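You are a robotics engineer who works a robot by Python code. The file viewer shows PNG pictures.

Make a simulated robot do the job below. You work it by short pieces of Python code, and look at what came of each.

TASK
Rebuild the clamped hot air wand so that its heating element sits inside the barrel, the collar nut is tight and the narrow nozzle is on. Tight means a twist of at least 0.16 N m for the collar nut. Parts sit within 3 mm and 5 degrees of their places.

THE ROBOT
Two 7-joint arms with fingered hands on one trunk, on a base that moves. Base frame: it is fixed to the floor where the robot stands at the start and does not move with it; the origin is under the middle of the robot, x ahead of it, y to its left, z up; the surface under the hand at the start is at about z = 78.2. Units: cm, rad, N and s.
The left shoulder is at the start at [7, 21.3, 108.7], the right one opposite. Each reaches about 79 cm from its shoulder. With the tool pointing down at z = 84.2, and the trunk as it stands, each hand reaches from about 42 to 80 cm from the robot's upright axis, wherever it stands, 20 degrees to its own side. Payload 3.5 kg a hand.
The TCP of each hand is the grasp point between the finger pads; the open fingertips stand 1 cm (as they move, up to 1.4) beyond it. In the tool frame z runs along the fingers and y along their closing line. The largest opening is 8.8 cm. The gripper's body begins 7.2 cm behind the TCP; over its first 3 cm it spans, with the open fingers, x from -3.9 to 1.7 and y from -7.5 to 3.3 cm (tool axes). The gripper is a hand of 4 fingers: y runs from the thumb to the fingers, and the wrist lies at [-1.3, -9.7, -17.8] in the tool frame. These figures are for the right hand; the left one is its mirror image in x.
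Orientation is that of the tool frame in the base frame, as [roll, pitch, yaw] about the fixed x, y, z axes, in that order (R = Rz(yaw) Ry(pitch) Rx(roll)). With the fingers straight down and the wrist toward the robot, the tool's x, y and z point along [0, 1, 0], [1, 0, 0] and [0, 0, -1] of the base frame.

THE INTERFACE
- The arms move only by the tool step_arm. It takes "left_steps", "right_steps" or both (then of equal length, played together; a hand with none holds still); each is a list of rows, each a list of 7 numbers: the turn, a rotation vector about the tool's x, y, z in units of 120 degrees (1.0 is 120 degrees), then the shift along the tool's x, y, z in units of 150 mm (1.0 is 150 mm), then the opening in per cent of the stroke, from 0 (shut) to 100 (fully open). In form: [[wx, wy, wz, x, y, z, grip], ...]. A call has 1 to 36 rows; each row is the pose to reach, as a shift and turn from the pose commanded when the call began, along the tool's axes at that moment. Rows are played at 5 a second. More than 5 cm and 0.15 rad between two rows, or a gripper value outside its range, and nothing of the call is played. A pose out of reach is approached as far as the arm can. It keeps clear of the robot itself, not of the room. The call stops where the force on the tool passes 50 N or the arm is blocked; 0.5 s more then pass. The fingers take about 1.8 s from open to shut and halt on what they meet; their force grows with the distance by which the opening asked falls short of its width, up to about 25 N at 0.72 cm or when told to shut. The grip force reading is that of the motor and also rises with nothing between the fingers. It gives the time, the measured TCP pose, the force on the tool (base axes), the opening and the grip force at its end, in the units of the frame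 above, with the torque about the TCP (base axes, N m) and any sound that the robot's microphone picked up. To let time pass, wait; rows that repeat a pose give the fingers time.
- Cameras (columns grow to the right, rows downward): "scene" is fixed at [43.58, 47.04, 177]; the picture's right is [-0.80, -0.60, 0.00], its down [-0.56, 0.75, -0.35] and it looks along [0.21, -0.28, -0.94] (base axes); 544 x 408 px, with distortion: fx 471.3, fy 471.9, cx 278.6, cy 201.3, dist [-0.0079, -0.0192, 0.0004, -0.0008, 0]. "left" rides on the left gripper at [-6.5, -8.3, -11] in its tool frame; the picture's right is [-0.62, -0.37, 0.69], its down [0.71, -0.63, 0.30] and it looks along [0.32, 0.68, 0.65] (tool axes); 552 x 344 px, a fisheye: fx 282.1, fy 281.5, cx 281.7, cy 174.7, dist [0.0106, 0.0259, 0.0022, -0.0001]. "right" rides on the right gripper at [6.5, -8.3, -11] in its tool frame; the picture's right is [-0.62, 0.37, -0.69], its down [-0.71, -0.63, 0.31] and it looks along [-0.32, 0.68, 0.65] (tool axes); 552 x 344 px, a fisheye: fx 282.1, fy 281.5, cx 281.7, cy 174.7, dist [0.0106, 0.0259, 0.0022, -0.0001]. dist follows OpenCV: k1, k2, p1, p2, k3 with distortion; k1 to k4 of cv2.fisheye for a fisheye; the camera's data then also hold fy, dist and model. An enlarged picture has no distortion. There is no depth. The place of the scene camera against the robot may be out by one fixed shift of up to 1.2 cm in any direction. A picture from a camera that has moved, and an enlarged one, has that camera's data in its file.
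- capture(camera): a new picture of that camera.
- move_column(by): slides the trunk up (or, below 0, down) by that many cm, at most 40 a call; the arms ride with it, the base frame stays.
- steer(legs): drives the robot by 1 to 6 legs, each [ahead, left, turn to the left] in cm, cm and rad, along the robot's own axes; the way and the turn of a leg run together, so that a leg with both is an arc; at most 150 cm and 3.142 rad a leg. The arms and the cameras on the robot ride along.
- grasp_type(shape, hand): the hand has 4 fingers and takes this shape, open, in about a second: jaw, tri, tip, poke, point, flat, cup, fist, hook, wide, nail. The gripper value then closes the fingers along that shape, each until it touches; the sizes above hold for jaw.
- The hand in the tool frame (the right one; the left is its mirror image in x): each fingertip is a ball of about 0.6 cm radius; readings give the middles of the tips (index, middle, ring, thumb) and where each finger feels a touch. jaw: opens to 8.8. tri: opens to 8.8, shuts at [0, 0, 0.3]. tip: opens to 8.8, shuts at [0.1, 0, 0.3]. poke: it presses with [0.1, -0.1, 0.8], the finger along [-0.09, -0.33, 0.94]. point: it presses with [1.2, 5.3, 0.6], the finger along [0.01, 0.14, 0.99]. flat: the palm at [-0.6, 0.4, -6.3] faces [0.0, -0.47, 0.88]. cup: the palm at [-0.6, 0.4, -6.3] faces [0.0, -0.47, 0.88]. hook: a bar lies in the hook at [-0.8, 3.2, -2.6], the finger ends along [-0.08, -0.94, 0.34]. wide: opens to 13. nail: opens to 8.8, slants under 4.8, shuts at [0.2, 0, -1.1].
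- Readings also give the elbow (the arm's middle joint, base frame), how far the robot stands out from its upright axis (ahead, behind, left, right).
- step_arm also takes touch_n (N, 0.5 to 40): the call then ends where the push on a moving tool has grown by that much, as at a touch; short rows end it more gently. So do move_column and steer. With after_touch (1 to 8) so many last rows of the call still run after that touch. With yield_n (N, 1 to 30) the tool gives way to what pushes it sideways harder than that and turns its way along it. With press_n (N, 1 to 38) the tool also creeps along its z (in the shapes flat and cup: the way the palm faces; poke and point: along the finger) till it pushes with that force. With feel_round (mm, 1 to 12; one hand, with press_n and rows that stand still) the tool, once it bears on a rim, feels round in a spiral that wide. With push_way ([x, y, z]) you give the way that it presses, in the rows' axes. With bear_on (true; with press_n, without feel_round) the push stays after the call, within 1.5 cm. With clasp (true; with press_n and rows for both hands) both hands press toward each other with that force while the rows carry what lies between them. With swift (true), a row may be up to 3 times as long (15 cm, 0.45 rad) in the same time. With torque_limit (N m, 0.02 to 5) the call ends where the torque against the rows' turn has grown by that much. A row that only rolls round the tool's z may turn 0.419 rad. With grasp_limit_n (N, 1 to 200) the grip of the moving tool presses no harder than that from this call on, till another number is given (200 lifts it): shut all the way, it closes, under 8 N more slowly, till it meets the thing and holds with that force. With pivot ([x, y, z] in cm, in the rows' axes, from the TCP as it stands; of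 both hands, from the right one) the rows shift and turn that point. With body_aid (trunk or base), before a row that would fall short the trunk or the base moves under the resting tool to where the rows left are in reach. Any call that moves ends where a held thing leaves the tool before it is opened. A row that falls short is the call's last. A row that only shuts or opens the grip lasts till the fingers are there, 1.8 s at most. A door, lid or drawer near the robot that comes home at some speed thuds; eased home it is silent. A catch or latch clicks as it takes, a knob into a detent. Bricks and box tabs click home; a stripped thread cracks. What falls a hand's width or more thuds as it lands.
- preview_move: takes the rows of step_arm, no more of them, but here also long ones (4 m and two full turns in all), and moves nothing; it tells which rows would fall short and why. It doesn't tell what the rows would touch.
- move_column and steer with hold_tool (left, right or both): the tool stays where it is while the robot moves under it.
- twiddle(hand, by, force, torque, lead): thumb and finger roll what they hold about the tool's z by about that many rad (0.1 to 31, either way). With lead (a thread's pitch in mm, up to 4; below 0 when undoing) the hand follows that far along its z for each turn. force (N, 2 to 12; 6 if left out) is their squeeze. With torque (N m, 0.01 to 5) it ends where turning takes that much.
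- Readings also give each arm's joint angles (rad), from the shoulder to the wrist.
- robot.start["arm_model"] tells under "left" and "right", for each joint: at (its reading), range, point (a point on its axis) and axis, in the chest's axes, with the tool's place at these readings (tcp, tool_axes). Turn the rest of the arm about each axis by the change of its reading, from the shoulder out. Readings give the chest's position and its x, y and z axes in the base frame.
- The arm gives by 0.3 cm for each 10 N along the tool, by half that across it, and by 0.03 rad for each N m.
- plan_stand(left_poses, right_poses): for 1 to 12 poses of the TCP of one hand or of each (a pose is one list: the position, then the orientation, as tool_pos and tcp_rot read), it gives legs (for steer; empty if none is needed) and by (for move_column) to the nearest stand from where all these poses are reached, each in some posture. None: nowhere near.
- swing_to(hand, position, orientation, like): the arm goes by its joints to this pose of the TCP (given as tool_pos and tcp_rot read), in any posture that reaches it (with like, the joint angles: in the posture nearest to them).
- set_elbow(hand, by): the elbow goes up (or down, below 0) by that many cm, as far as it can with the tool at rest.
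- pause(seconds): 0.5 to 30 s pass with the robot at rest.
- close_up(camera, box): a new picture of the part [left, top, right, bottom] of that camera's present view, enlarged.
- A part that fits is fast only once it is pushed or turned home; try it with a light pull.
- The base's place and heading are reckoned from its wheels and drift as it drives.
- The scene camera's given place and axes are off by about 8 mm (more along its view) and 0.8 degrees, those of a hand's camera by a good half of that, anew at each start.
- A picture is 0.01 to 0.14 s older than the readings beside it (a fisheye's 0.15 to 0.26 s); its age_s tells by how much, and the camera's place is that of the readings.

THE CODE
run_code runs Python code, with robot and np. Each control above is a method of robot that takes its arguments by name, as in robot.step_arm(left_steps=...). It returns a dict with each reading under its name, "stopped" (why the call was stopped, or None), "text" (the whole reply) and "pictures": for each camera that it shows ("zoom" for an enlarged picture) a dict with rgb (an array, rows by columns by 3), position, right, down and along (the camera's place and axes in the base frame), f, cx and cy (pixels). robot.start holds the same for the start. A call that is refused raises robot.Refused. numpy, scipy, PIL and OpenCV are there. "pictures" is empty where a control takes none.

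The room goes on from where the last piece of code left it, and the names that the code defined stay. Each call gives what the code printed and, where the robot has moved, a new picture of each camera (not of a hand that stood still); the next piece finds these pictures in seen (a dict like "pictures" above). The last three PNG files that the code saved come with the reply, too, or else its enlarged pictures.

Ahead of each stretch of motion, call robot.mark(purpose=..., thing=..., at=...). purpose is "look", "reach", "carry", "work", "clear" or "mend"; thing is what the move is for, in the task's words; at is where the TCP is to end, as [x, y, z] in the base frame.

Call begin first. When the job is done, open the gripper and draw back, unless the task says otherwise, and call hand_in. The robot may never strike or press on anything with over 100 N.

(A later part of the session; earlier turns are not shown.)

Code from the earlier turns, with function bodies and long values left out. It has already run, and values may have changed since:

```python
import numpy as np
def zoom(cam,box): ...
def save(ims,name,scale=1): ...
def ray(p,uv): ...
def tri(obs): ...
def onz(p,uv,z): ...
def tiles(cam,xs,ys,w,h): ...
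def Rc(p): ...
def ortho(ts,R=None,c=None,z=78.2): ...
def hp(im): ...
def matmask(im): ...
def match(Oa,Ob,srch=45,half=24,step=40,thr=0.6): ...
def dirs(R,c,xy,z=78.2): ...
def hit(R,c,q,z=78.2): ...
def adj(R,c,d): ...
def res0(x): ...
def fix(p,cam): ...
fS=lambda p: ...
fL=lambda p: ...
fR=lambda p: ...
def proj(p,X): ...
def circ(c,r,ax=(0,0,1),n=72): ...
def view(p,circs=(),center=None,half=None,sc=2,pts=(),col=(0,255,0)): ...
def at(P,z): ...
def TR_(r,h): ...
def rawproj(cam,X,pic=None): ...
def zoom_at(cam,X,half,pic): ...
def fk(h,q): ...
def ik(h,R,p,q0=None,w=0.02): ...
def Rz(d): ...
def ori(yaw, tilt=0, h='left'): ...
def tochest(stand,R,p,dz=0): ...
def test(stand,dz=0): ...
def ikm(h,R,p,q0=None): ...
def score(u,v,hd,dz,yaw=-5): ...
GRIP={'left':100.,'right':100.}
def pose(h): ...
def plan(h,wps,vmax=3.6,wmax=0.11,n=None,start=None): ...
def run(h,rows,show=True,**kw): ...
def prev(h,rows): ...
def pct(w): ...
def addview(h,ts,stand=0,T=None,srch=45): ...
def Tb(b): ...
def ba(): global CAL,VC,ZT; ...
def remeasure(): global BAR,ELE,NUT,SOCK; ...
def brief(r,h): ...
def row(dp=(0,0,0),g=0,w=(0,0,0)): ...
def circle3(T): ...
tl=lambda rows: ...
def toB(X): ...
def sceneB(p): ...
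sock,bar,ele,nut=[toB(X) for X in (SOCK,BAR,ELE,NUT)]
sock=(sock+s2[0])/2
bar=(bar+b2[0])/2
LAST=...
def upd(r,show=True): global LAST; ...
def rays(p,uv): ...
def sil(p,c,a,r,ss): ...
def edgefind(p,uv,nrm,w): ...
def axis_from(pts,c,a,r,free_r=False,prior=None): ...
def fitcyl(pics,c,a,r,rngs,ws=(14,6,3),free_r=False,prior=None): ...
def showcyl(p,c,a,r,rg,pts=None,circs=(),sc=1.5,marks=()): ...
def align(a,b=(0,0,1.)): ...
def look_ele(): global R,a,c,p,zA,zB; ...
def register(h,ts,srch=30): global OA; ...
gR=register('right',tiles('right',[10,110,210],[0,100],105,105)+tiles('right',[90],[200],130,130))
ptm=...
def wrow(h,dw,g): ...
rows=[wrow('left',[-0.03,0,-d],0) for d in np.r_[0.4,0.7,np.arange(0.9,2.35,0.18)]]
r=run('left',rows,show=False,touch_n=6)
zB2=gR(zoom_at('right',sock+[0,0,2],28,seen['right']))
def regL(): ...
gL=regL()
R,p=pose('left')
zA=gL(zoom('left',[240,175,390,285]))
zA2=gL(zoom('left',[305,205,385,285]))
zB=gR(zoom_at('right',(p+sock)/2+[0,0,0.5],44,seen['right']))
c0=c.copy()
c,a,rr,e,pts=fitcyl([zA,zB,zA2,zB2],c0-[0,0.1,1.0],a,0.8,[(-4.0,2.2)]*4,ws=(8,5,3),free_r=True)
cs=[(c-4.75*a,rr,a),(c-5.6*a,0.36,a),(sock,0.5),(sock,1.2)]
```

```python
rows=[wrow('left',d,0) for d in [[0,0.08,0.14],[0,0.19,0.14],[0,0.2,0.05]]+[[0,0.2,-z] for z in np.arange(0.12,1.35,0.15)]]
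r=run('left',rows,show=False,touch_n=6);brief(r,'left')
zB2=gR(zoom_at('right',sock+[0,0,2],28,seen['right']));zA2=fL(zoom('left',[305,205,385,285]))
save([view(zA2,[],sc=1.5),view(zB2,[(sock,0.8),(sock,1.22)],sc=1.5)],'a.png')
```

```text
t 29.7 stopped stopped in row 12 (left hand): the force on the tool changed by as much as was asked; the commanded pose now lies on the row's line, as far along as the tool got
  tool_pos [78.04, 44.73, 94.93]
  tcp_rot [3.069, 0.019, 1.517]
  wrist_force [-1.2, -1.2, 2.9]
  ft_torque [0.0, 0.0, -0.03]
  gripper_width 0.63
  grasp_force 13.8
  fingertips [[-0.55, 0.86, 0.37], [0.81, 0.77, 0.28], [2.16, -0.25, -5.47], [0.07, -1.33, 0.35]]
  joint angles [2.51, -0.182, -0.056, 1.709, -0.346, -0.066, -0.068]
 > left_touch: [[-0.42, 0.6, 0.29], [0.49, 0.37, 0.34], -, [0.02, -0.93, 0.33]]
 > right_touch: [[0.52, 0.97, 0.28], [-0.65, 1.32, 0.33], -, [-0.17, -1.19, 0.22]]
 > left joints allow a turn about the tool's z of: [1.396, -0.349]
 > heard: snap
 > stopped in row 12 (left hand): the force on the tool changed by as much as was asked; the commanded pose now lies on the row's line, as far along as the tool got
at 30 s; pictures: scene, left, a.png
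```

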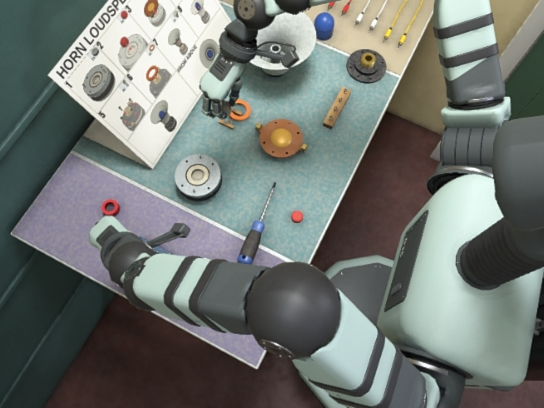

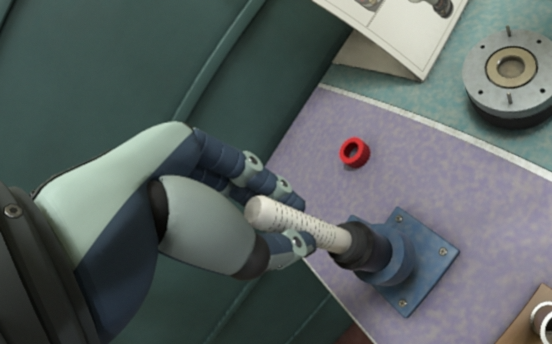

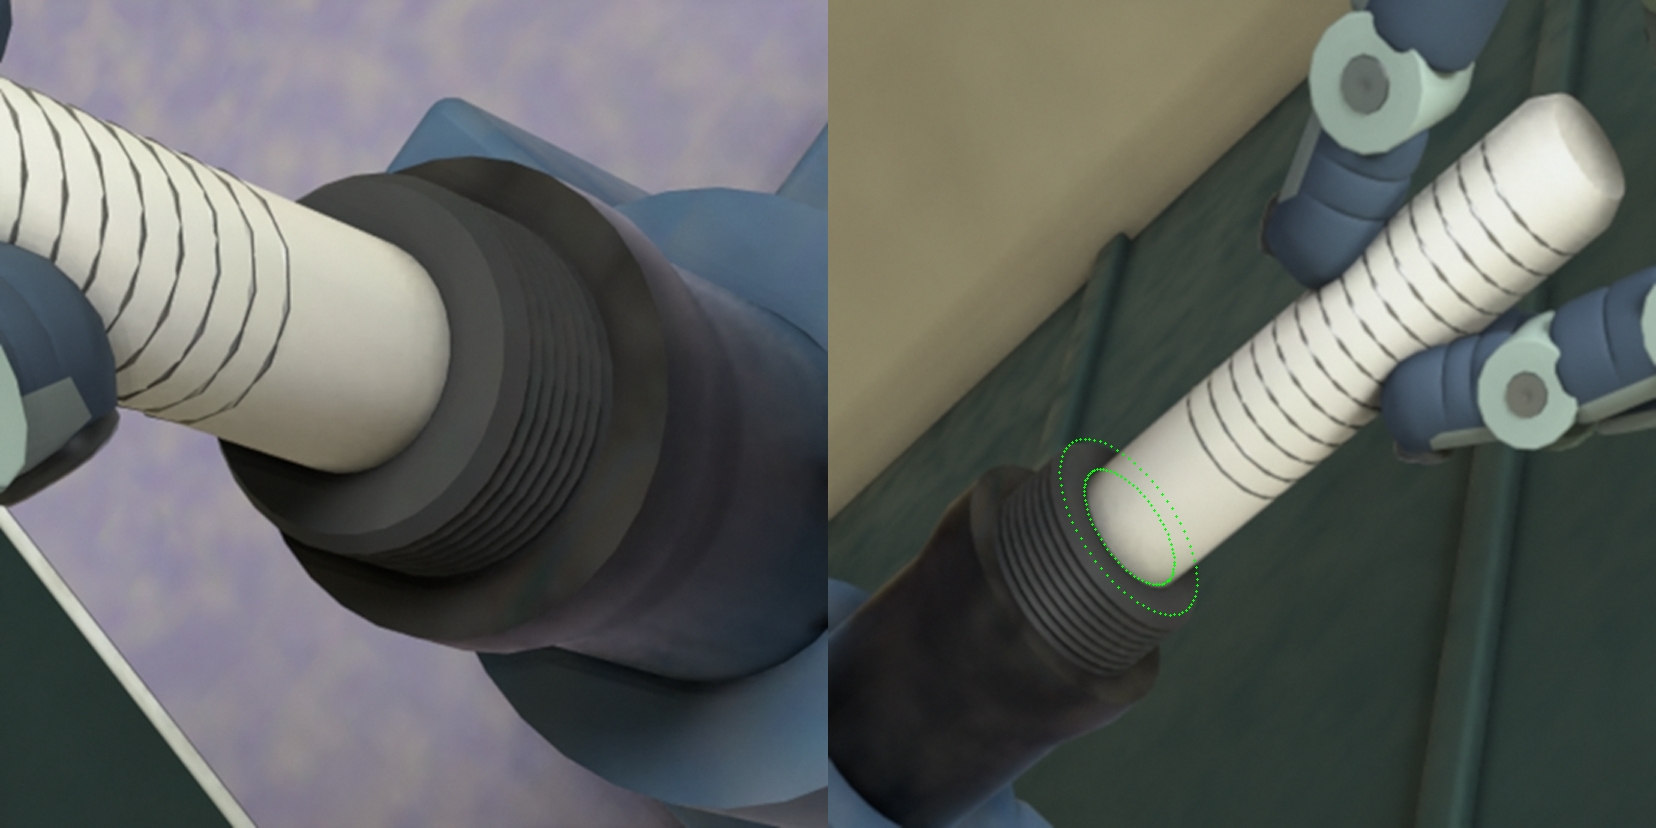

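```python
R,p=pose('left');RL=ori(-6)
robot.mark(purpose='clear',thing='heating element',at=[77.5,44.4,100.5])
r=run('left',[row(g=pct(2.6)),row(g=pct(4.4))],show=False)
robot.mark(purpose='reach',thing='barrel',at=[float(bar[0]),float(bar[1]),85.8])
R,p=pose('left');g=pct(4.4);tg=bar-RL@[0,0.22,0]
wps=[(R,p+[-0.2,0,4.3],g),(RL,p+[-4,-1.8,5.6],g),(RL,at(tg,96)+[0.8,0.4,0],g),(RL,at(tg,90.5),g),(RL,at(tg,85.8),g)]
rows=plan('left',wps,vmax=2.8);print(len(rows));prev('left',rows)
r=run('left',rows,show=False);brief(r,'left')
gL=register('left',tiles('left',[300,400],[20,120,220],105,105))
R,p=pose('left');tips=np.array(LAST['left_fingertips'])@R.T+p
zA=gL(zoom('left',[225,150,385,310]));zB=gR(zoom_at('right',at(bar,85),36,seen['right']))
CB=[(bar,1.05),(at(bar,79.5),1.28)]
save([view(z,CB+[(t,0.6,t-z['position']) for t in tips],sc=1.5) for z in (zA,zB)],'a.png')
```

```text
14
every row is in reach
left fingertips at the last pose, as now bent (base frame): [[68.5, 37.8, 85.6], [68.6, 39.2, 85.6], [65.4, 40.9, 90.6], [63.0, 39.1, 85.6]]
t 35.1 stopped None
  tool_pos [65.63, 38.6, 85.75]
  tcp_rot [-3.142, 0.002, 1.466]
  wrist_force [-0.5, 0.8, -0.4]
  ft_torque [0.03, 0.02, -0.01]
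  gripper_width 4.2
  grasp_force 0.0
  fingertips [[-0.75, 2.76, 0.32], [0.7, 2.87, 0.27], [2.05, -0.57, -4.79], [0.09, -2.81, 0.31]]
  joint angles [2.532, -0.182, 0.155, 2.217, -0.166, 0.346, -0.168]
 > right_touch: [[0.48, 1.07, 0.32], [-0.62, 1.27, 0.28], -, [-0.02, -1.28, 0.21]]
 > left joints allow a turn about the tool's z of: [3.316, -0.175]
left matches 59 correction deg [ 0.07 -0.02 -0.04] cm(base) [-0.21  0.17  0.43] res mm 0.055
at 35 s; pictures: scene, left, a.png
```

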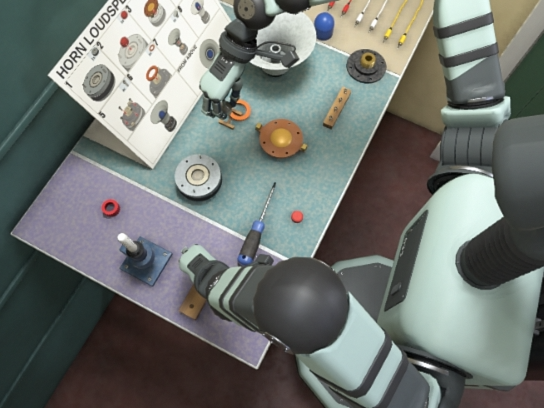

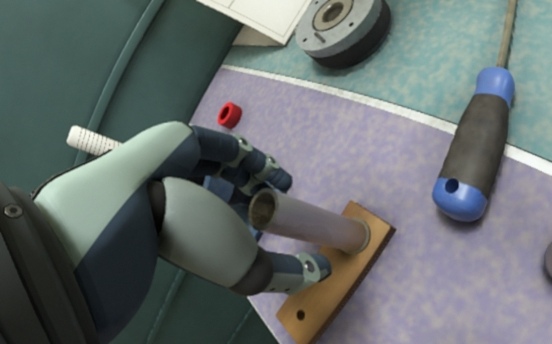

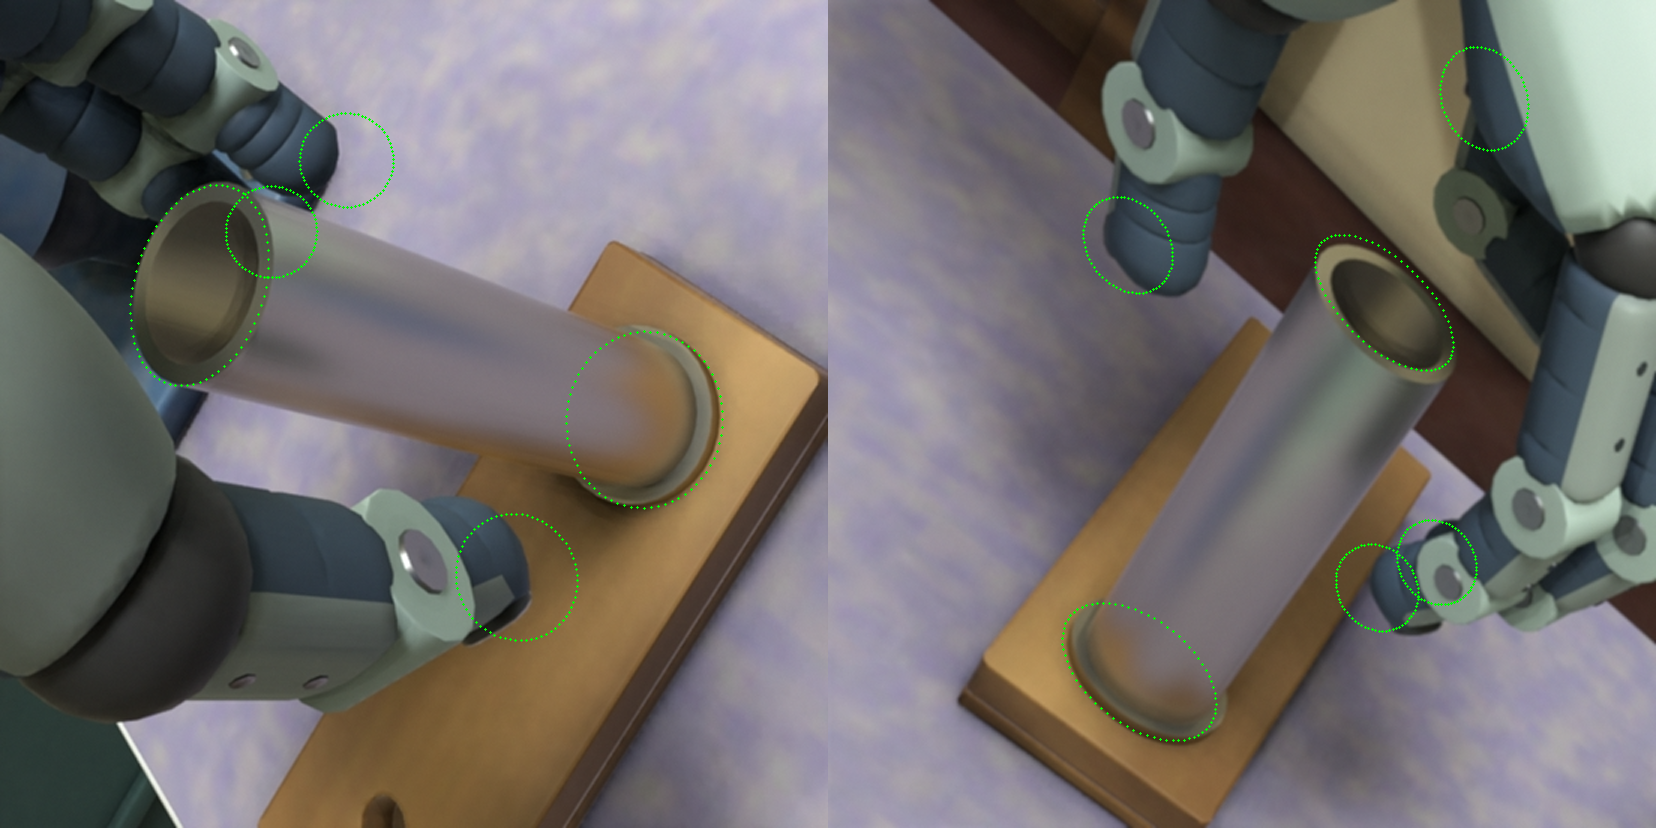

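```python
d=[-0.2,0.35,0.1]
r=run('left',[row(np.array(d)*0.7,pct(3.8)),row(d,pct(3.2)),row(d,0)],show=False,grasp_limit_n=14);brief(r,'left')
gL=regL();R,p=pose('left')
zA=gL(zoom('left',[225,150,385,310]));zB=gR(zoom_at('right',at(bar,85),36,seen['right']))
c,a,rr,e,pts=fitcyl([zA,zB],at(bar,85.8),[0,0,1.],1.05,[(-5.6,2.2)]*2,ws=(12,5,3),free_r=True);print(c,np.degrees(a[:2]),rr,e)
save([showcyl(z,c,a,rr,(-6,2.4),q[1],CB) for z,q in zip((zA,zB),pts)],'b.png')
```

```text
t 37.2 stopped None
  tool_pos [66.07, 38.61, 85.82]
  tcp_rot [-3.142, 0.002, 1.466]
  wrist_force [0.2, -0.2, 0.0]
  ft_torque [-0.01, -0.04, 0.03]
  gripper_width 1.5
  grasp_force 13.7
  fingertips [[-0.81, 1.25, 0.33], [0.8, 1.3, 0.35], [2.02, -0.58, -4.99], [0.01, -1.27, 0.21]]
  joint angles [2.529, -0.188, 0.161, 2.201, -0.161, 0.337, -0.157]
 > left_touch: [[-0.65, 1.11, 0.32], [0.58, 1.0, 0.27], -, [-0.11, -0.97, 0.22]]
 > right_touch: [[0.49, 1.06, 0.27], [-0.59, 1.27, 0.26], -, [-0.04, -1.18, 0.2]]
 > left joints allow a turn about the tool's z of: [3.316, -0.175]
left matches 59 correction deg [ 0.01 -0.01  0.03] cm(base) [-0.26  0.1   0.18] res mm 0.047
[66.23 38.55 85.8 ] [-0.08 -2.73] 1.0691431409508672 0.008084837286355673
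at 37 s; pictures: scene, left, b.png
```

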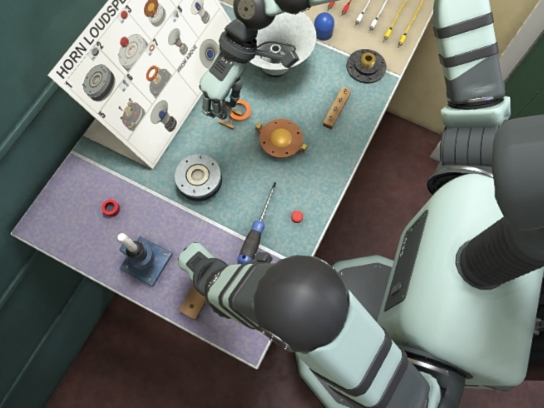

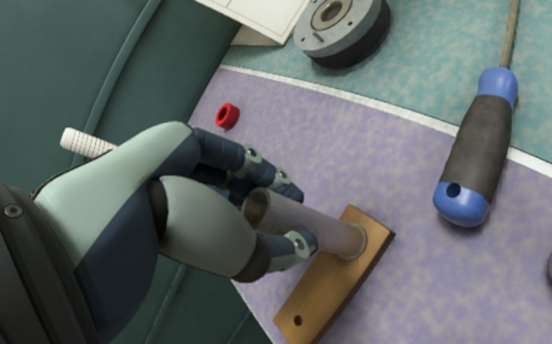

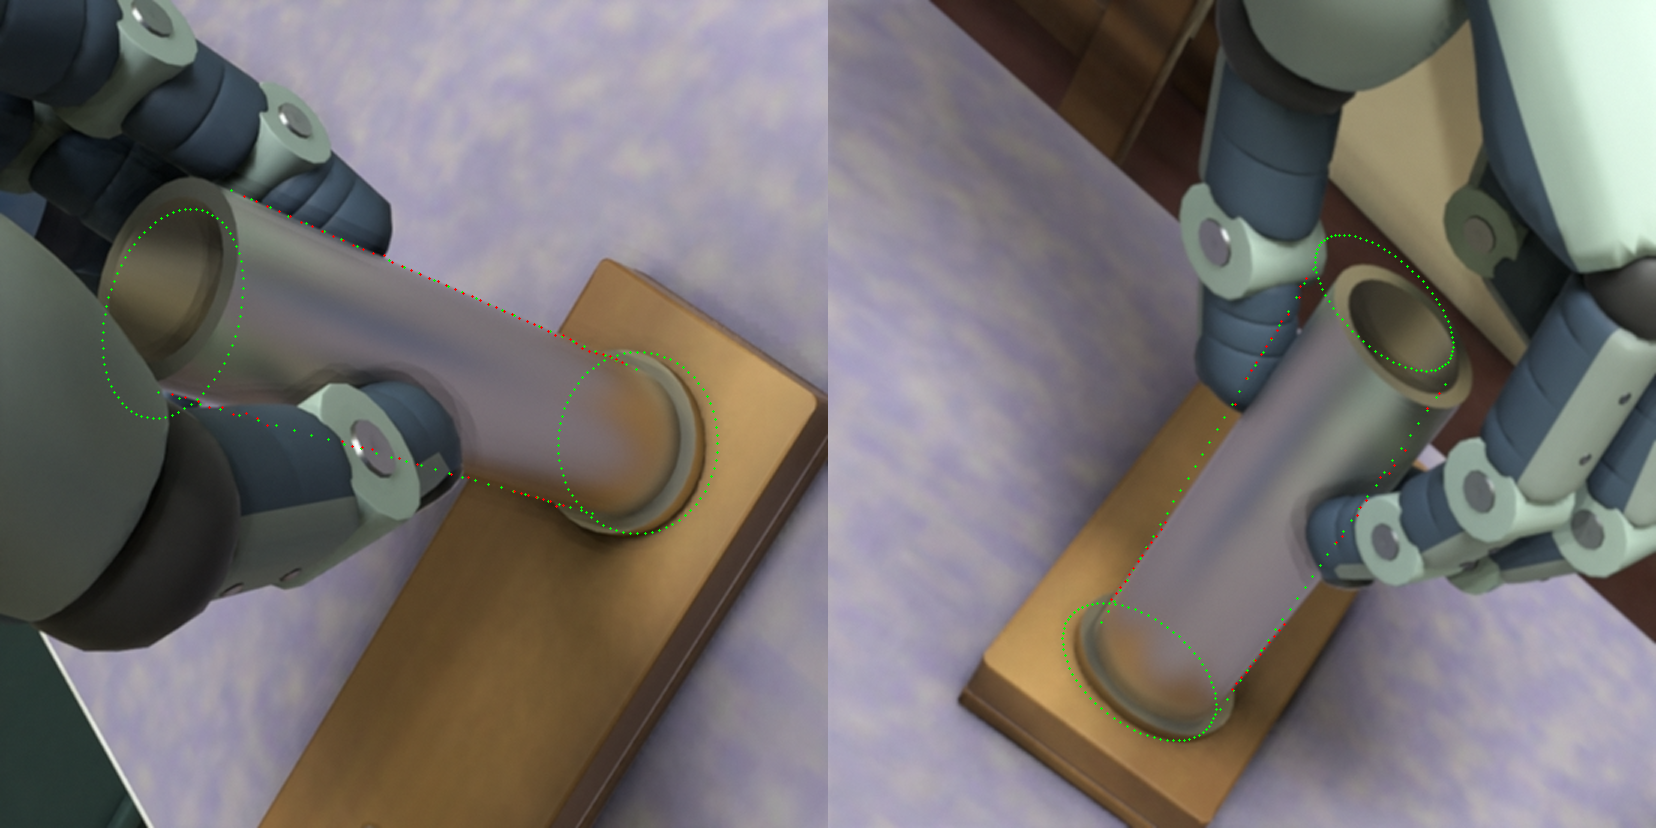

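```python
def regR(): return register('right',tiles('right',[10,110,210],[0,100],105,105)+tiles('right',[90],[200],130,130))
gR=regR();zB=gR(zoom_at('right',at(bar,85),36,seen['right']))
ptm=[(zA,np.array([(250,197),(420,272),(560,335),(200,404),(480,484),(560,506)])/1.5),(zB,(np.array([(1325,298),(1230,432),(1120,592),(1450,418),(1290,620),(1235,690)])-[828,0])/1.5)]
c,a,rr,e=axis_from(ptm,at(bar,85.8),np.array([0,0,1.]),1.05,True);print(c,np.degrees(a[:2]),rr,e)
c,a,rr,e,pts=fitcyl([zA,zB],c,a,rr,[(-5.6,2.2)]*2,ws=(4,3),free_r=True);print(c,np.degrees(a[:2]),rr,e)
save([showcyl(z,c,a,rr,(-6,2.4),q[1],[(c+2.6*a,1.05,a),(c-6.25*a,1.28,a)]) for z,q in zip((zA,zB),pts)],'b.png')
```

```text
right matches 205 correction deg [-0.06 -0.04 -0.02] cm(base) [ 0.01  0.01 -0.01] res mm 0.038
[66.41 38.62 85.8 ] [ 1.98 -2.07] 1.0816199484985387 0.0008537341849184088
[66.39 38.62 85.8 ] [ 2.27 -1.66] 1.074357002670139 0.004887483564430362
at 37 s; pictures: b.png
```

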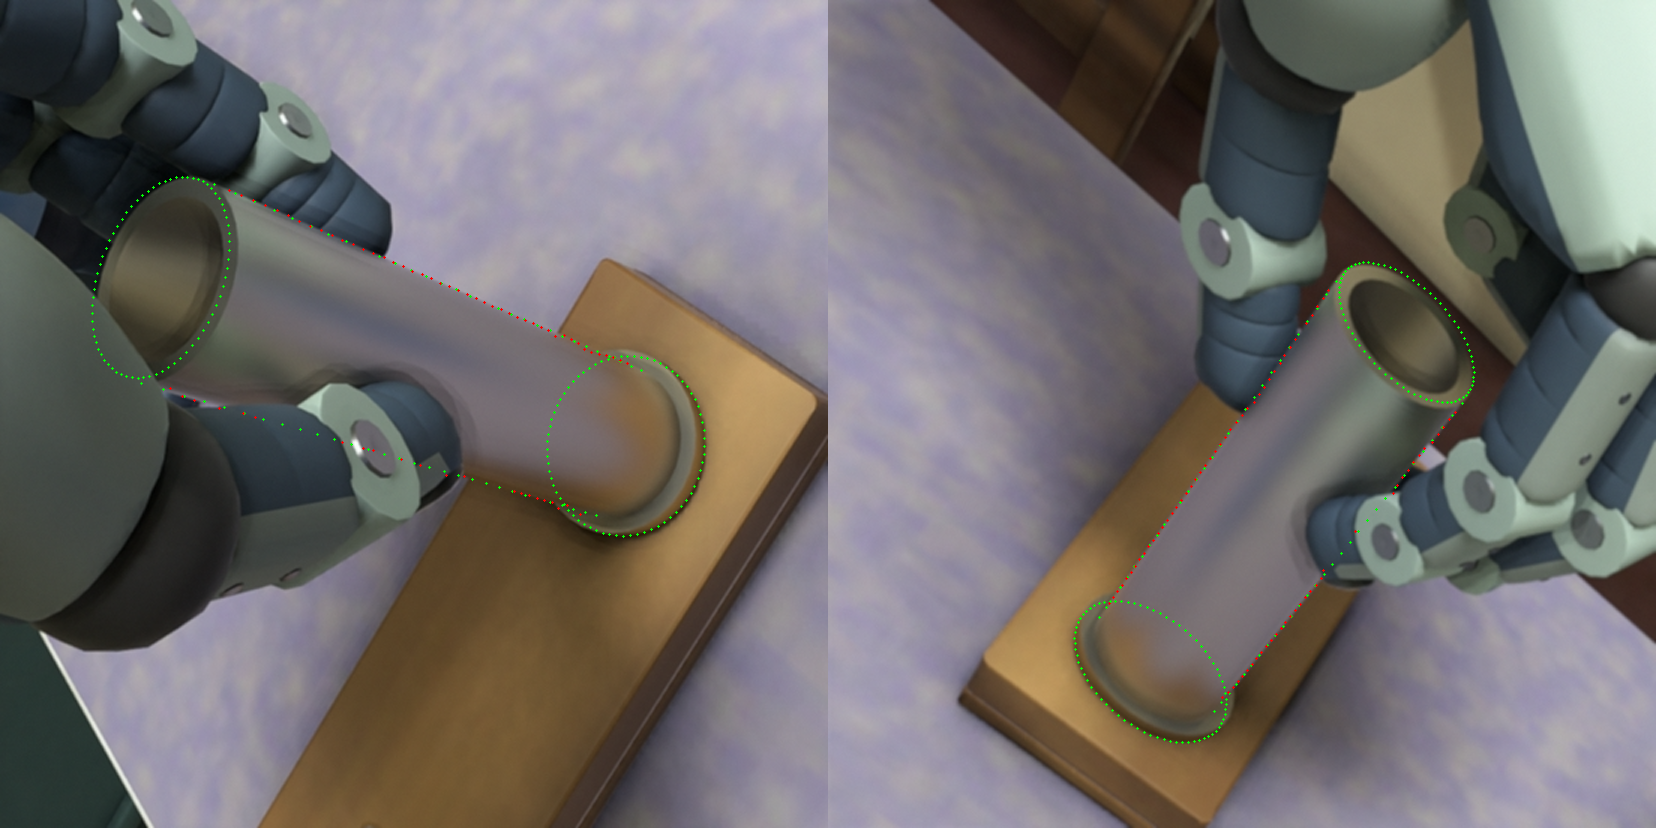

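```python
R,p=pose('left');aT=R.T@a;cT=R.T@(c-p);botT=cT-6.3*aT
R1=align(a)@R;p1=at(sock,sock[2]+7.5+0.7)-R1@botT;print(p1)
robot.mark(purpose='carry',thing='barrel',at=[float(p1[0]),float(p1[1]),96.9])
GRIP['left']=0
wps=[(R,p+a*4.5,0),(R1,p+[2.2,1.2,13],0),(R1,p1+[-4.5,-2.2,0.7],0),(R1,p1,0)]
rows=plan('left',wps,vmax=2.6);print(len(rows));pv=prev('left',rows)
if 'every row is in reach' in pv['text']:
    r=run('left',rows,show=False);brief(r,'left')
```

```text
[ 77.87  44.66 104.99]
15
every row is in reach
left fingertips at the last pose, as now bent (base frame): [[79.1, 43.6, 104.7], [79.3, 45.2, 104.7], [77.4, 46.8, 109.9], [76.6, 44.7, 104.7]]
t 40.7 stopped None
  tool_pos [77.91, 44.66, 104.89]
  tcp_rot [3.098, 0.03, 1.462]
  wrist_force [0.2, -0.1, -0.4]
  ft_torque [-0.02, 0.0, 0.0]
  gripper_width 1.42
  grasp_force 14.2
  fingertips [[-0.69, 1.27, 0.29], [0.7, 1.3, 0.38], [2.15, -0.45, -5.45], [-0.17, -1.28, 0.18]]
  joint angles [2.667, -0.019, 0.099, 1.59, -0.216, -0.408, -0.162]
 > left_touch: [[-0.48, 0.95, 0.32], [0.61, 0.89, 0.28], -, [-0.11, -0.98, 0.2]]
 > right_touch: [[0.55, 0.96, 0.26], [-0.63, 1.27, 0.35], -, [0.03, -1.19, 0.22]]
 > left joints allow a turn about the tool's z of: [1.222, -0.873]
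at 41 s; pictures: scene, left
```

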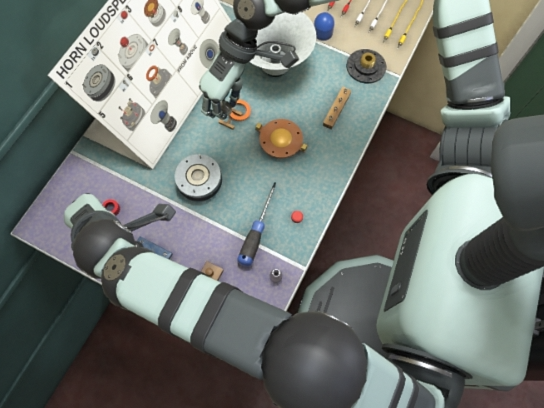

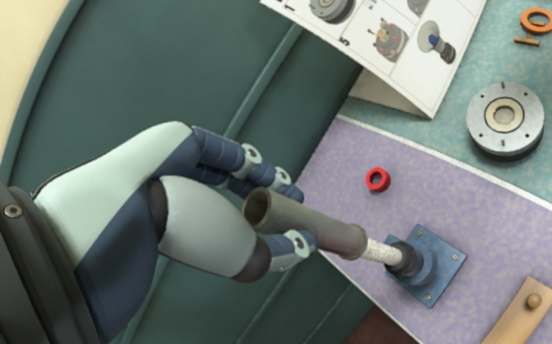

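```python
def regL(): return register('left',tiles('left',[310,420],[20,125,230],112,112))
gL=regL();gR=regR();R,p=pose('left')
zA=gL(zoom('left',[235,175,415,285]));zA2=gL(zoom('left',[325,205,425,295]))
zB=gR(zoom_at('right',at(sock,102.5),48,seen['right']));zB2=gR(zoom_at('right',at(sock,95),40,seen['right']))
c=p+R@cT;a=R@aT
cs=[(c+2.6*a,1.07,a),(c-6.25*a,1.28,a),(at(sock,97.6),0.8),(sock,0.8),(sock,1.2)]
save([showcyl(z,c,a,1.07,(-6,2.4),None,cs) for z in (zA,zB)],'a.png')
save([showcyl(z,c,a,1.07,(-6,2.4),None,cs) for z in (zA2,zB2)],'b.png')
```

```text
left matches 114 correction deg [-0.05  0.15  0.14] cm(base) [-0.29 -0.02  0.07] res mm 0.051
right matches 207 correction deg [-0.06 -0.04 -0.02] cm(base) [ 0.02  0.02 -0.02] res mm 0.04
at 41 s; pictures: a.png, b.png
```

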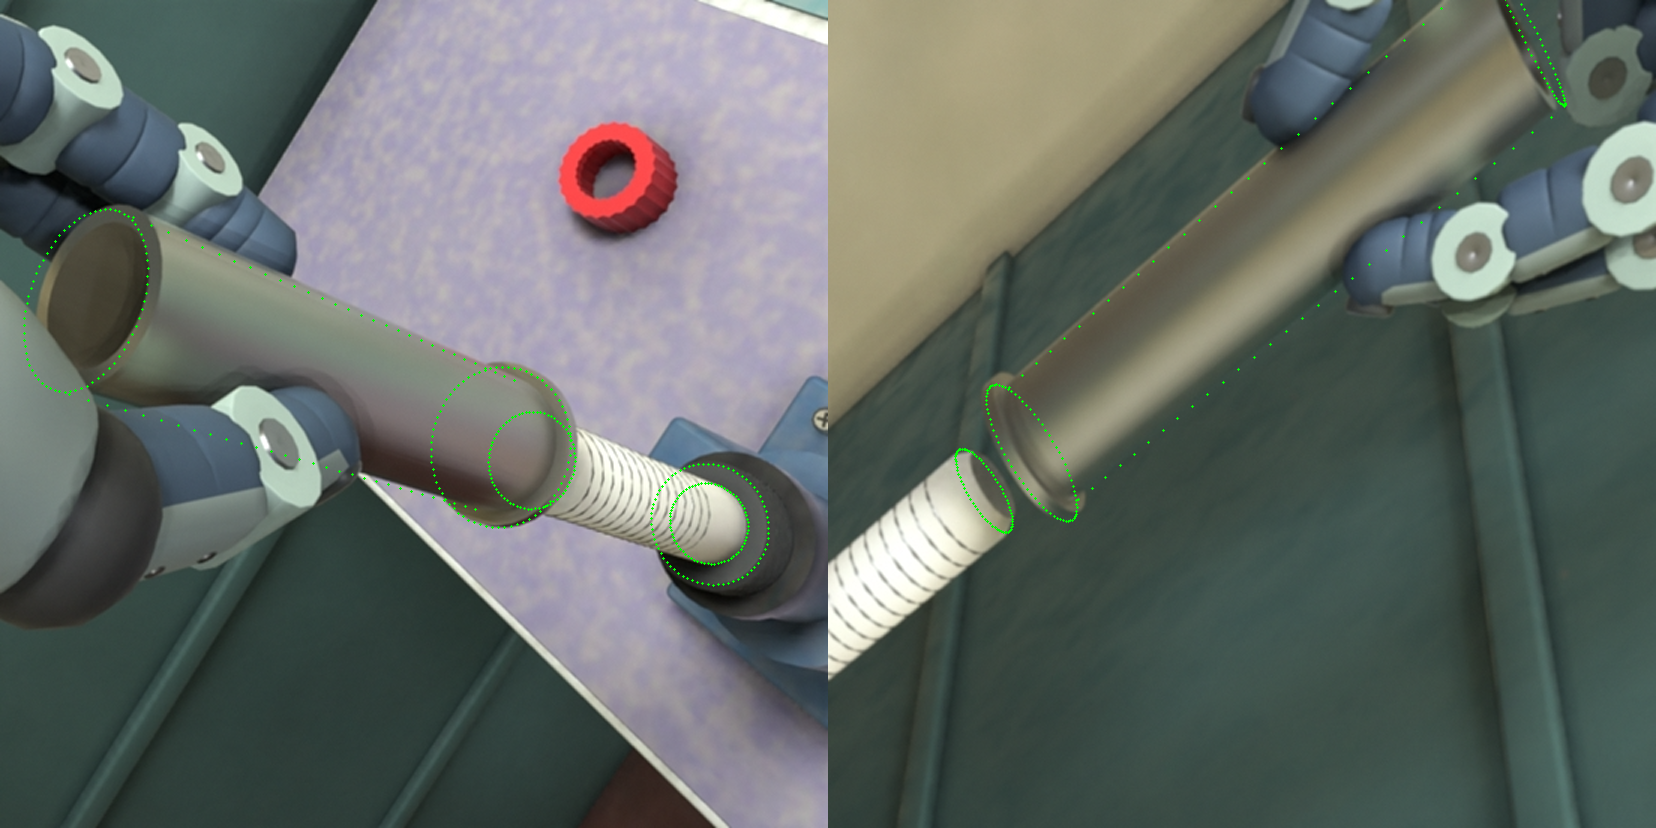

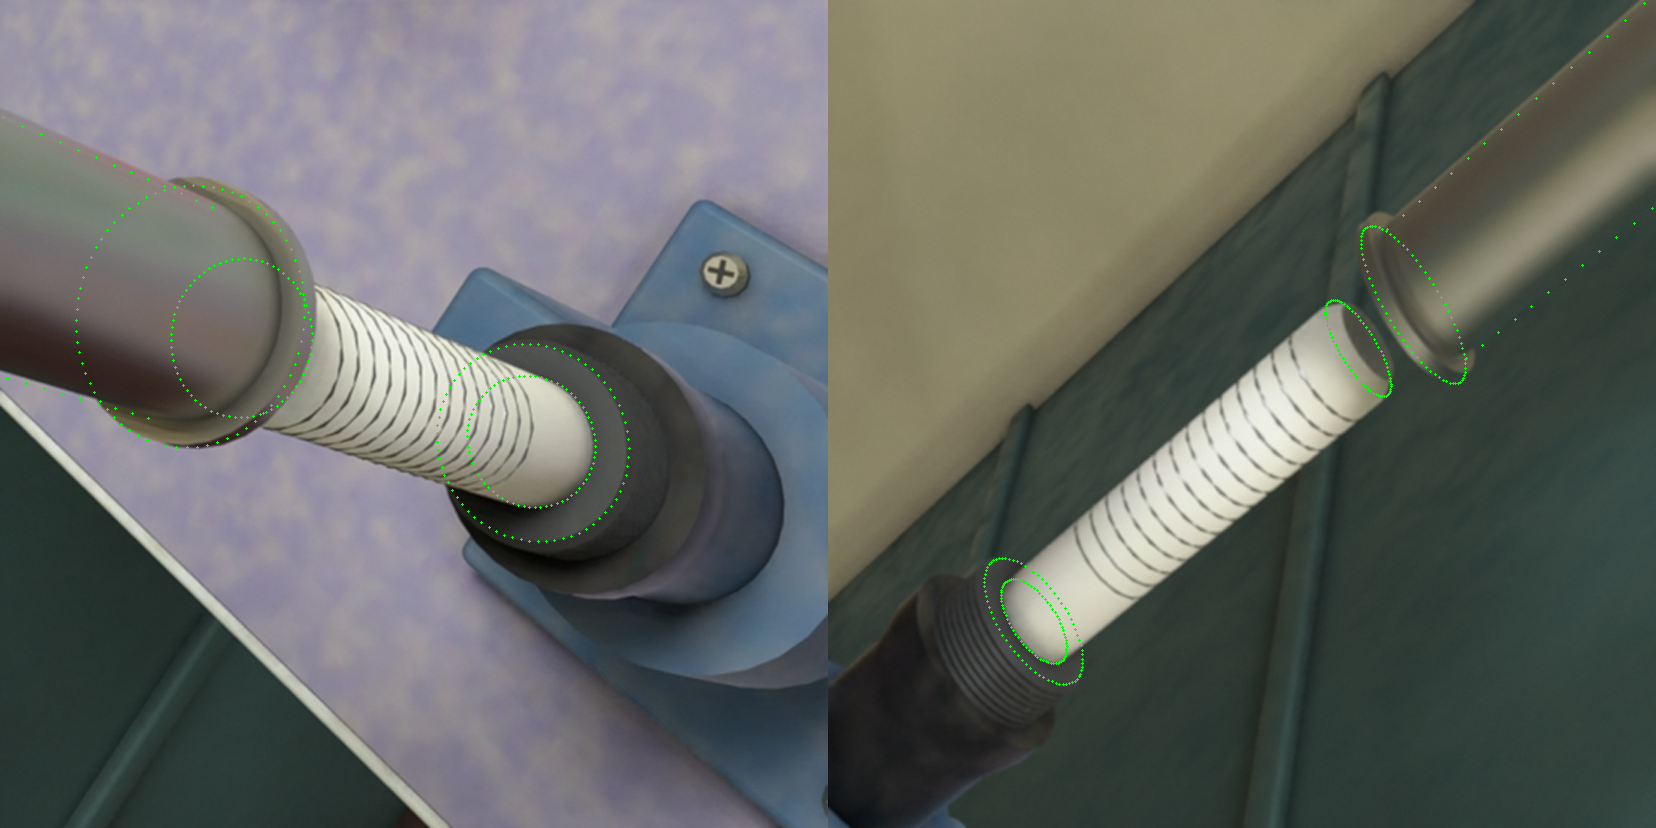

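```python
ce_,ae,re_,e,pe=fitcyl([zA2,zB2],at(sock,94),[0,0,1.],0.8,[(-2.8,1.0),(-2.8,3.2)],ws=(5,3),free_r=True);print('element',ce_,np.degrees(ae[:2]),re_,e)
c,a,rr,e,pts=fitcyl([zA,zB,zA2,zB2],c+[-0.05,-0.03,0],a,1.07,[(-5.4,2.0)]*4,ws=(7,4,3),free_r=True);print('barrel',c,np.degrees(a[:2]),rr,e)
top=ce_+ae*(97.9-94);bot=c-6.25*a;print('bottom - element top',bot-top)
cs=[(c+2.6*a,1.07,a),(c-6.2*a,1.3,a)]
save([showcyl(z,c,a,rr,(-6,2.4),q[1],cs) for z,q in zip((zA,zB),pts)],'a.png')
```

```text
element [78.21 44.7  94.  ] [0.07 0.32] 0.801916929414879 0.003999255349336928
barrel [ 78.14  44.53 104.88] [ 0.12 -0.09] 1.066952846740592 0.004892233669709478
bottom - element top [-0.09 -0.18  0.73]
at 41 s; pictures: a.png
```

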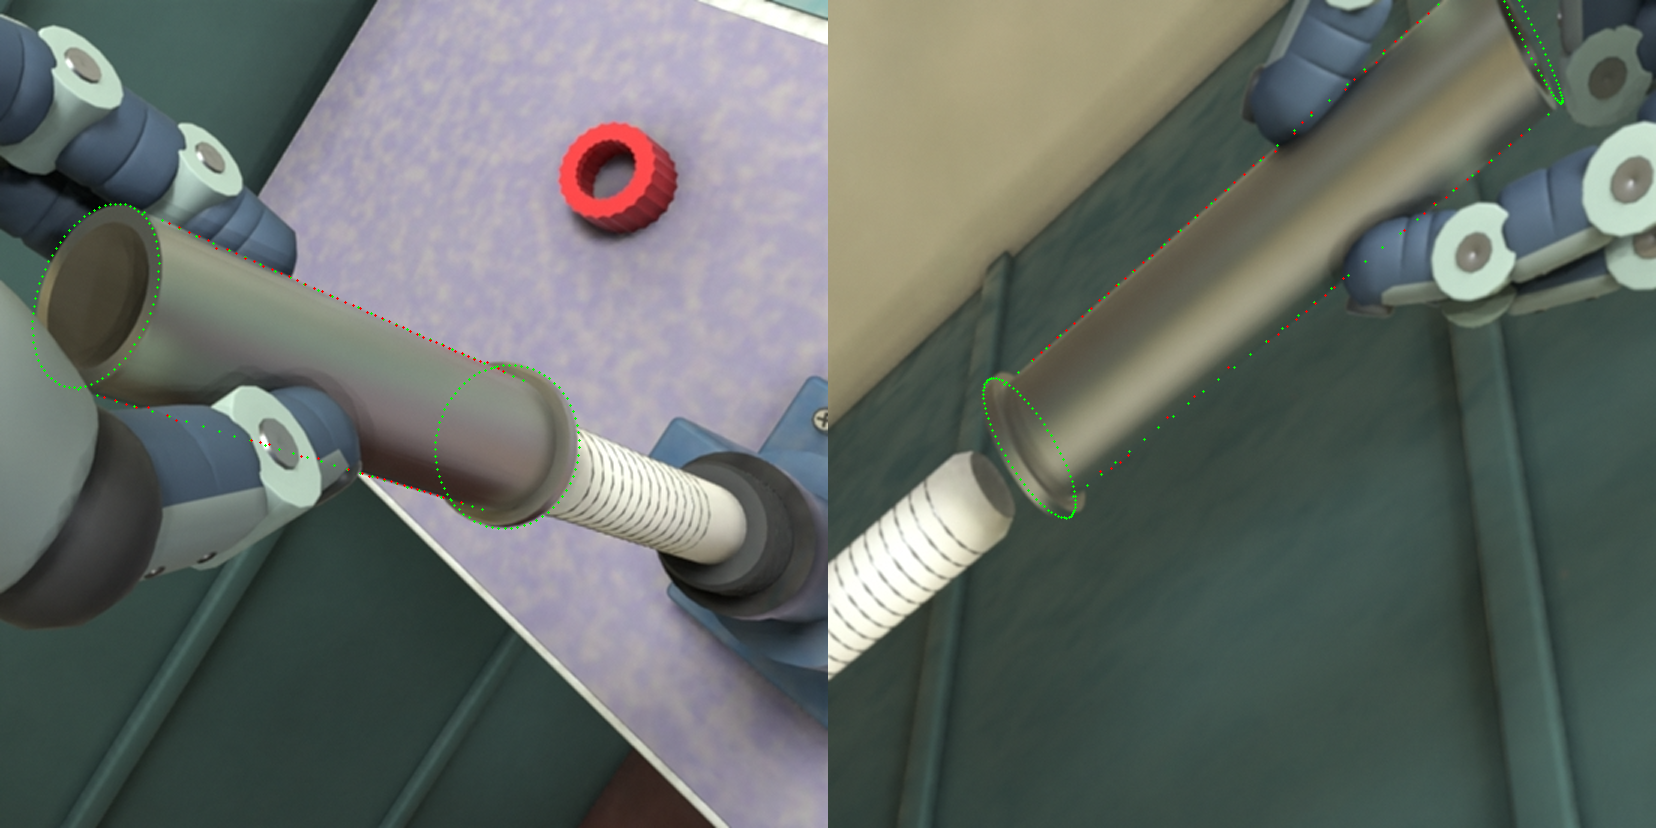

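```python
robot.mark(purpose='work',thing='barrel',at=[78.0,44.85,96.8])
zs=np.r_[0.1,0.25,0.45,0.7,0.95,1.2,1.5,np.arange(1.9,7.6,0.48),7.6,7.85,8.05,8.2,8.35,8.5,8.65]
rows=[wrow('left',[0.08*min(1,z/0.25),0.21*min(1,z/0.25),-z],0) for z in zs]
r=run('left',rows,show=False,touch_n=5);brief(r,'left')
zB2=gR(zoom_at('right',sock+[0,0,4],42,seen['right']));zA2=fL(zoom('left',[305,195,405,295]))
save([view(zA2,[],sc=1.5),view(zB2,[(sock,1.3)],sc=1.5)],'a.png')
```

```text
t 46.7 stopped stopped in row 26 (left hand): the force on the tool changed by as much as was asked; the commanded pose now lies on the row's line, as far along as the tool got
  tool_pos [77.96, 44.78, 96.77]
  tcp_rot [3.098, 0.025, 1.464]
  wrist_force [-0.1, 0.2, 1.0]
  ft_torque [-0.01, 0.02, 0.01]
  gripper_width 1.43
  grasp_force 13.7
  fingertips [[-0.69, 1.27, 0.29], [0.7, 1.3, 0.38], [2.15, -0.45, -5.45], [-0.04, -1.33, 0.22]]
  joint angles [2.527, -0.033, 0.086, 1.676, -0.211, -0.188, -0.211]
 > left_touch: [[-0.52, 0.99, 0.32], [0.61, 0.92, 0.32], -, [-0.12, -1.02, 0.23]]
 > right_touch: [[0.49, 1.05, 0.26], [-0.58, 1.32, 0.33], -, [0.03, -1.18, 0.2]]
 > left joints allow a turn about the tool's z of: [1.396, -0.698]
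 > heard: pop
 > stopped in row 26 (left hand): the force on the tool changed by as much as was asked; the commanded pose now lies on the row's line, as far along as the tool got
at 47 s; pictures: scene, left, a.png
```

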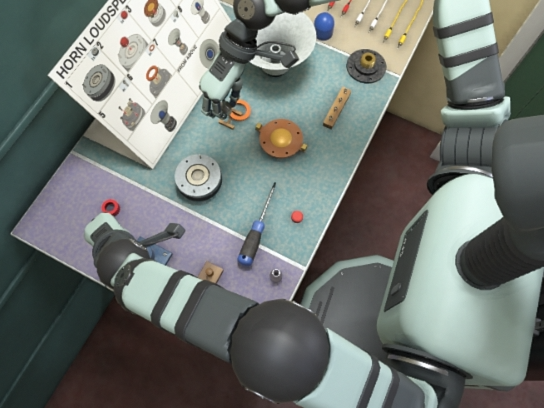

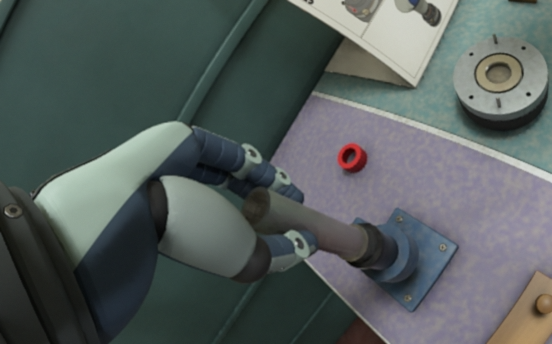

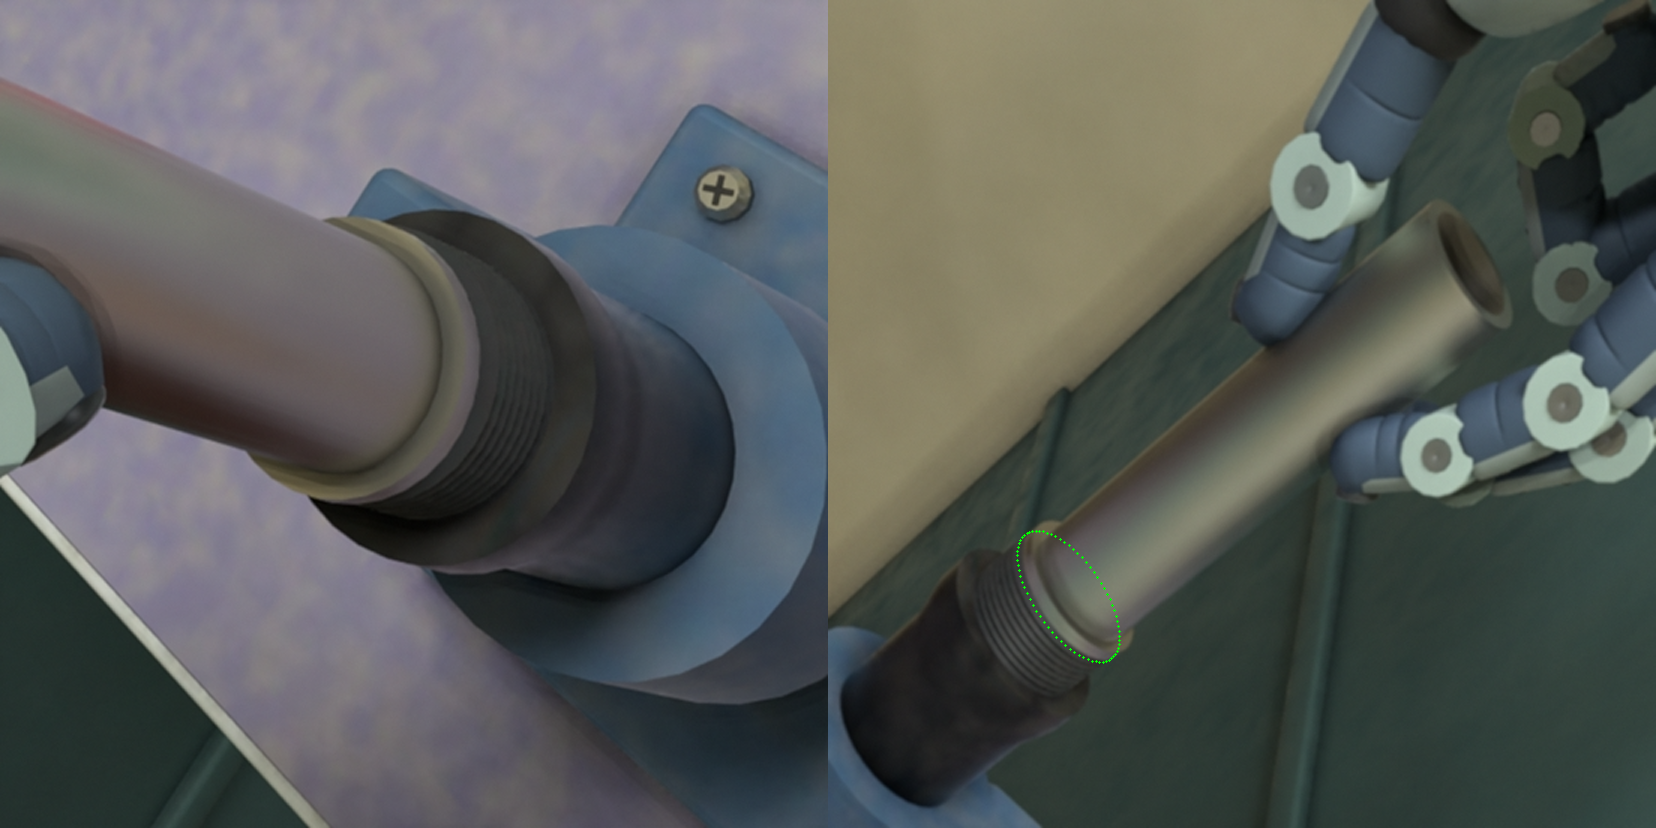

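```python
def chest():
    return np.array(LAST['chest axes']).T,np.array(LAST['chest position'])
def fkw(h,q):
    Rb,pb=chest();R,p,el=fk(h,q);return Rb@R,Rb@p+pb,Rb@el+pb
print(fkw('left',LAST['left_joint angles'])[1:],LAST['left_elbow'])
def ikw(h,R,p,q0=None):
    Rb,pb=chest();return ikm(h,Rb.T@R,Rb.T@(p-pb),q0)
def spheres(R,p,el,h='left'):
    s=1 if h=='left' else -1;S=[]
    T=lambda v:p+R@(np.array(v,float)*[s,1,1])
    wr=T([1.3,-9.7,-17.8])
    for t in np.linspace(0,1,9): S.append((wr+(el-wr)*t,5.0,'forearm'))
    S+=[(T([1.3,-7.5,-14.9]),4.2,'wrist'),(T([1.3,-5.5,-12.3]),4.2,'wrist'),(T([1.1,-2.5,-9.5]),3.0,'palm'),(T([1.1,0.5,-8.3]),2.9,'palm'),(T([-6.7,-9,-11.7]),2.5,'cam'),(T([-4,-8.5,-13.5]),1.5,'bracket')]
    return S
def clear_wand(R,p,el,h='left'):
    o=[]
    for c,r,nm in spheres(R,p,el,h):
        d=min(np.linalg.norm(c-at(sock,np.clip(c[2],z0,z1)))-rw for z0,z1,rw in [(91,99.4,1.1),(86,91,1.8),(78,86,3.0)]);o.append((round(d-r,1),nm))
    return min(o)
nutc=at(nut,79.35);print(nut)
for tilt in (35,40):
    for yaw in (60,70,80,90,100):
        Rt=ori(yaw,tilt);q,m=ikw('left',Rt,nutc);_,_,el=fkw('left',q);print(tilt,yaw,round(m,2),q,el,clear_wand(Rt,nutc,el))
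for yaw in range(-40,131,20):
    Rt=ori(yaw,38);q,m=ikw('left',Rt,at(sock,90.5));q2,m2=ikw('left',Rt,at(sock,101.5));print(yaw,round(m,2),q,round(m2,2))
```

```text
(array([77.79, 44.6 , 96.86]), array([ 43.83,  44.11, 131.23])) [43.73, 44.08, 131.24]
[92.52 40.77 80.28]
35 60 0.33 [ 1.49 -0.    1.2   0.78  0.71  0.48  0.13] [ 53.79  45.69 105.51] (np.float64(-0.2), 'wrist')
35 70 0.39 [ 1.05 -0.    2.14  0.84  0.14  1.12 -1.01] [50.83 45.01 95.38] (np.float64(1.2), 'wrist')
35 80 -0.17 [ 1.55 -0.56 -0.27  0.57  0.52 -0.44  1.57] [ 53.68  32.88 105.4 ] (np.float64(2.7), 'wrist')
35 90 -0.21 [ 1.39 -0.58 -0.96  0.35  0.   -0.84  2.31] [ 53.29  33.45 102.39] (np.float64(3.4), 'palm')
35 100 -1.9 [ 1.22 -0.37  2.09  0.21  0.    1.25 -0.7 ] [ 53.2   34.76 101.07] (np.float64(3.8), 'palm')
40 60 0.4 [ 1.57 -0.    0.95  0.9   0.6   0.42  0.4 ] [ 53.84  46.08 107.2 ] (np.float64(-1.2), 'wrist')
40 70 0.4 [ 1.23  0.06  1.76  0.85  0.53  0.95 -0.3 ] [52.07 47.09 99.46] (np.float64(0.3), 'wrist')
40 80 0.35 [ 1.08 -0.04  2.01  0.8   0.09  1.19 -0.77] [51.33 43.93 95.98] (np.float64(2.0), 'wrist')
40 90 0.09 [ 1.13 -0.18  1.99  0.56  0.03  1.24 -0.69] [52.46 39.87 97.69] (np.float64(2.9), 'palm')
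40 100 -1.22 [ 1.21 -0.37  2.01  0.21  0.    1.21 -0.6 ] [ 53.01  34.64 100.46] (np.float64(3.4), 'palm')
-40 0.21 [ 1.7   0.32  0.84  0.67 -0.   -1.32 -0.84] 0.2
-20 0.66 [ 1.94  0.39  0.38  1.11 -0.56 -0.76 -0.24] 0.67
0 0.76 [ 2.15  0.36  0.22  1.47 -0.48 -0.3  -0.1 ] 0.59
20 0.7 [ 2.27  0.31  0.2   1.73 -0.29  0.08  0.12] 0.44
40 0.59 [2.34 0.19 0.27 1.89 0.03 0.37 0.53] 0.4
60 0.4 [ 2.35 -0.    0.4   1.91  0.48  0.41  1.11] 0.4
80 0.39 [ 2.19 -0.01  0.71  1.76  1.07  0.31  1.43] 0.4
100 0.14 [ 2.16 -0.26  0.64  1.52  1.22 -0.04  1.7 ] 0.16
120 -0.11 [ 2.06 -0.51  0.41  1.15  1.28 -0.49  1.77] -0.15
at 47 s; pictures: none, as the robot has not moved
```

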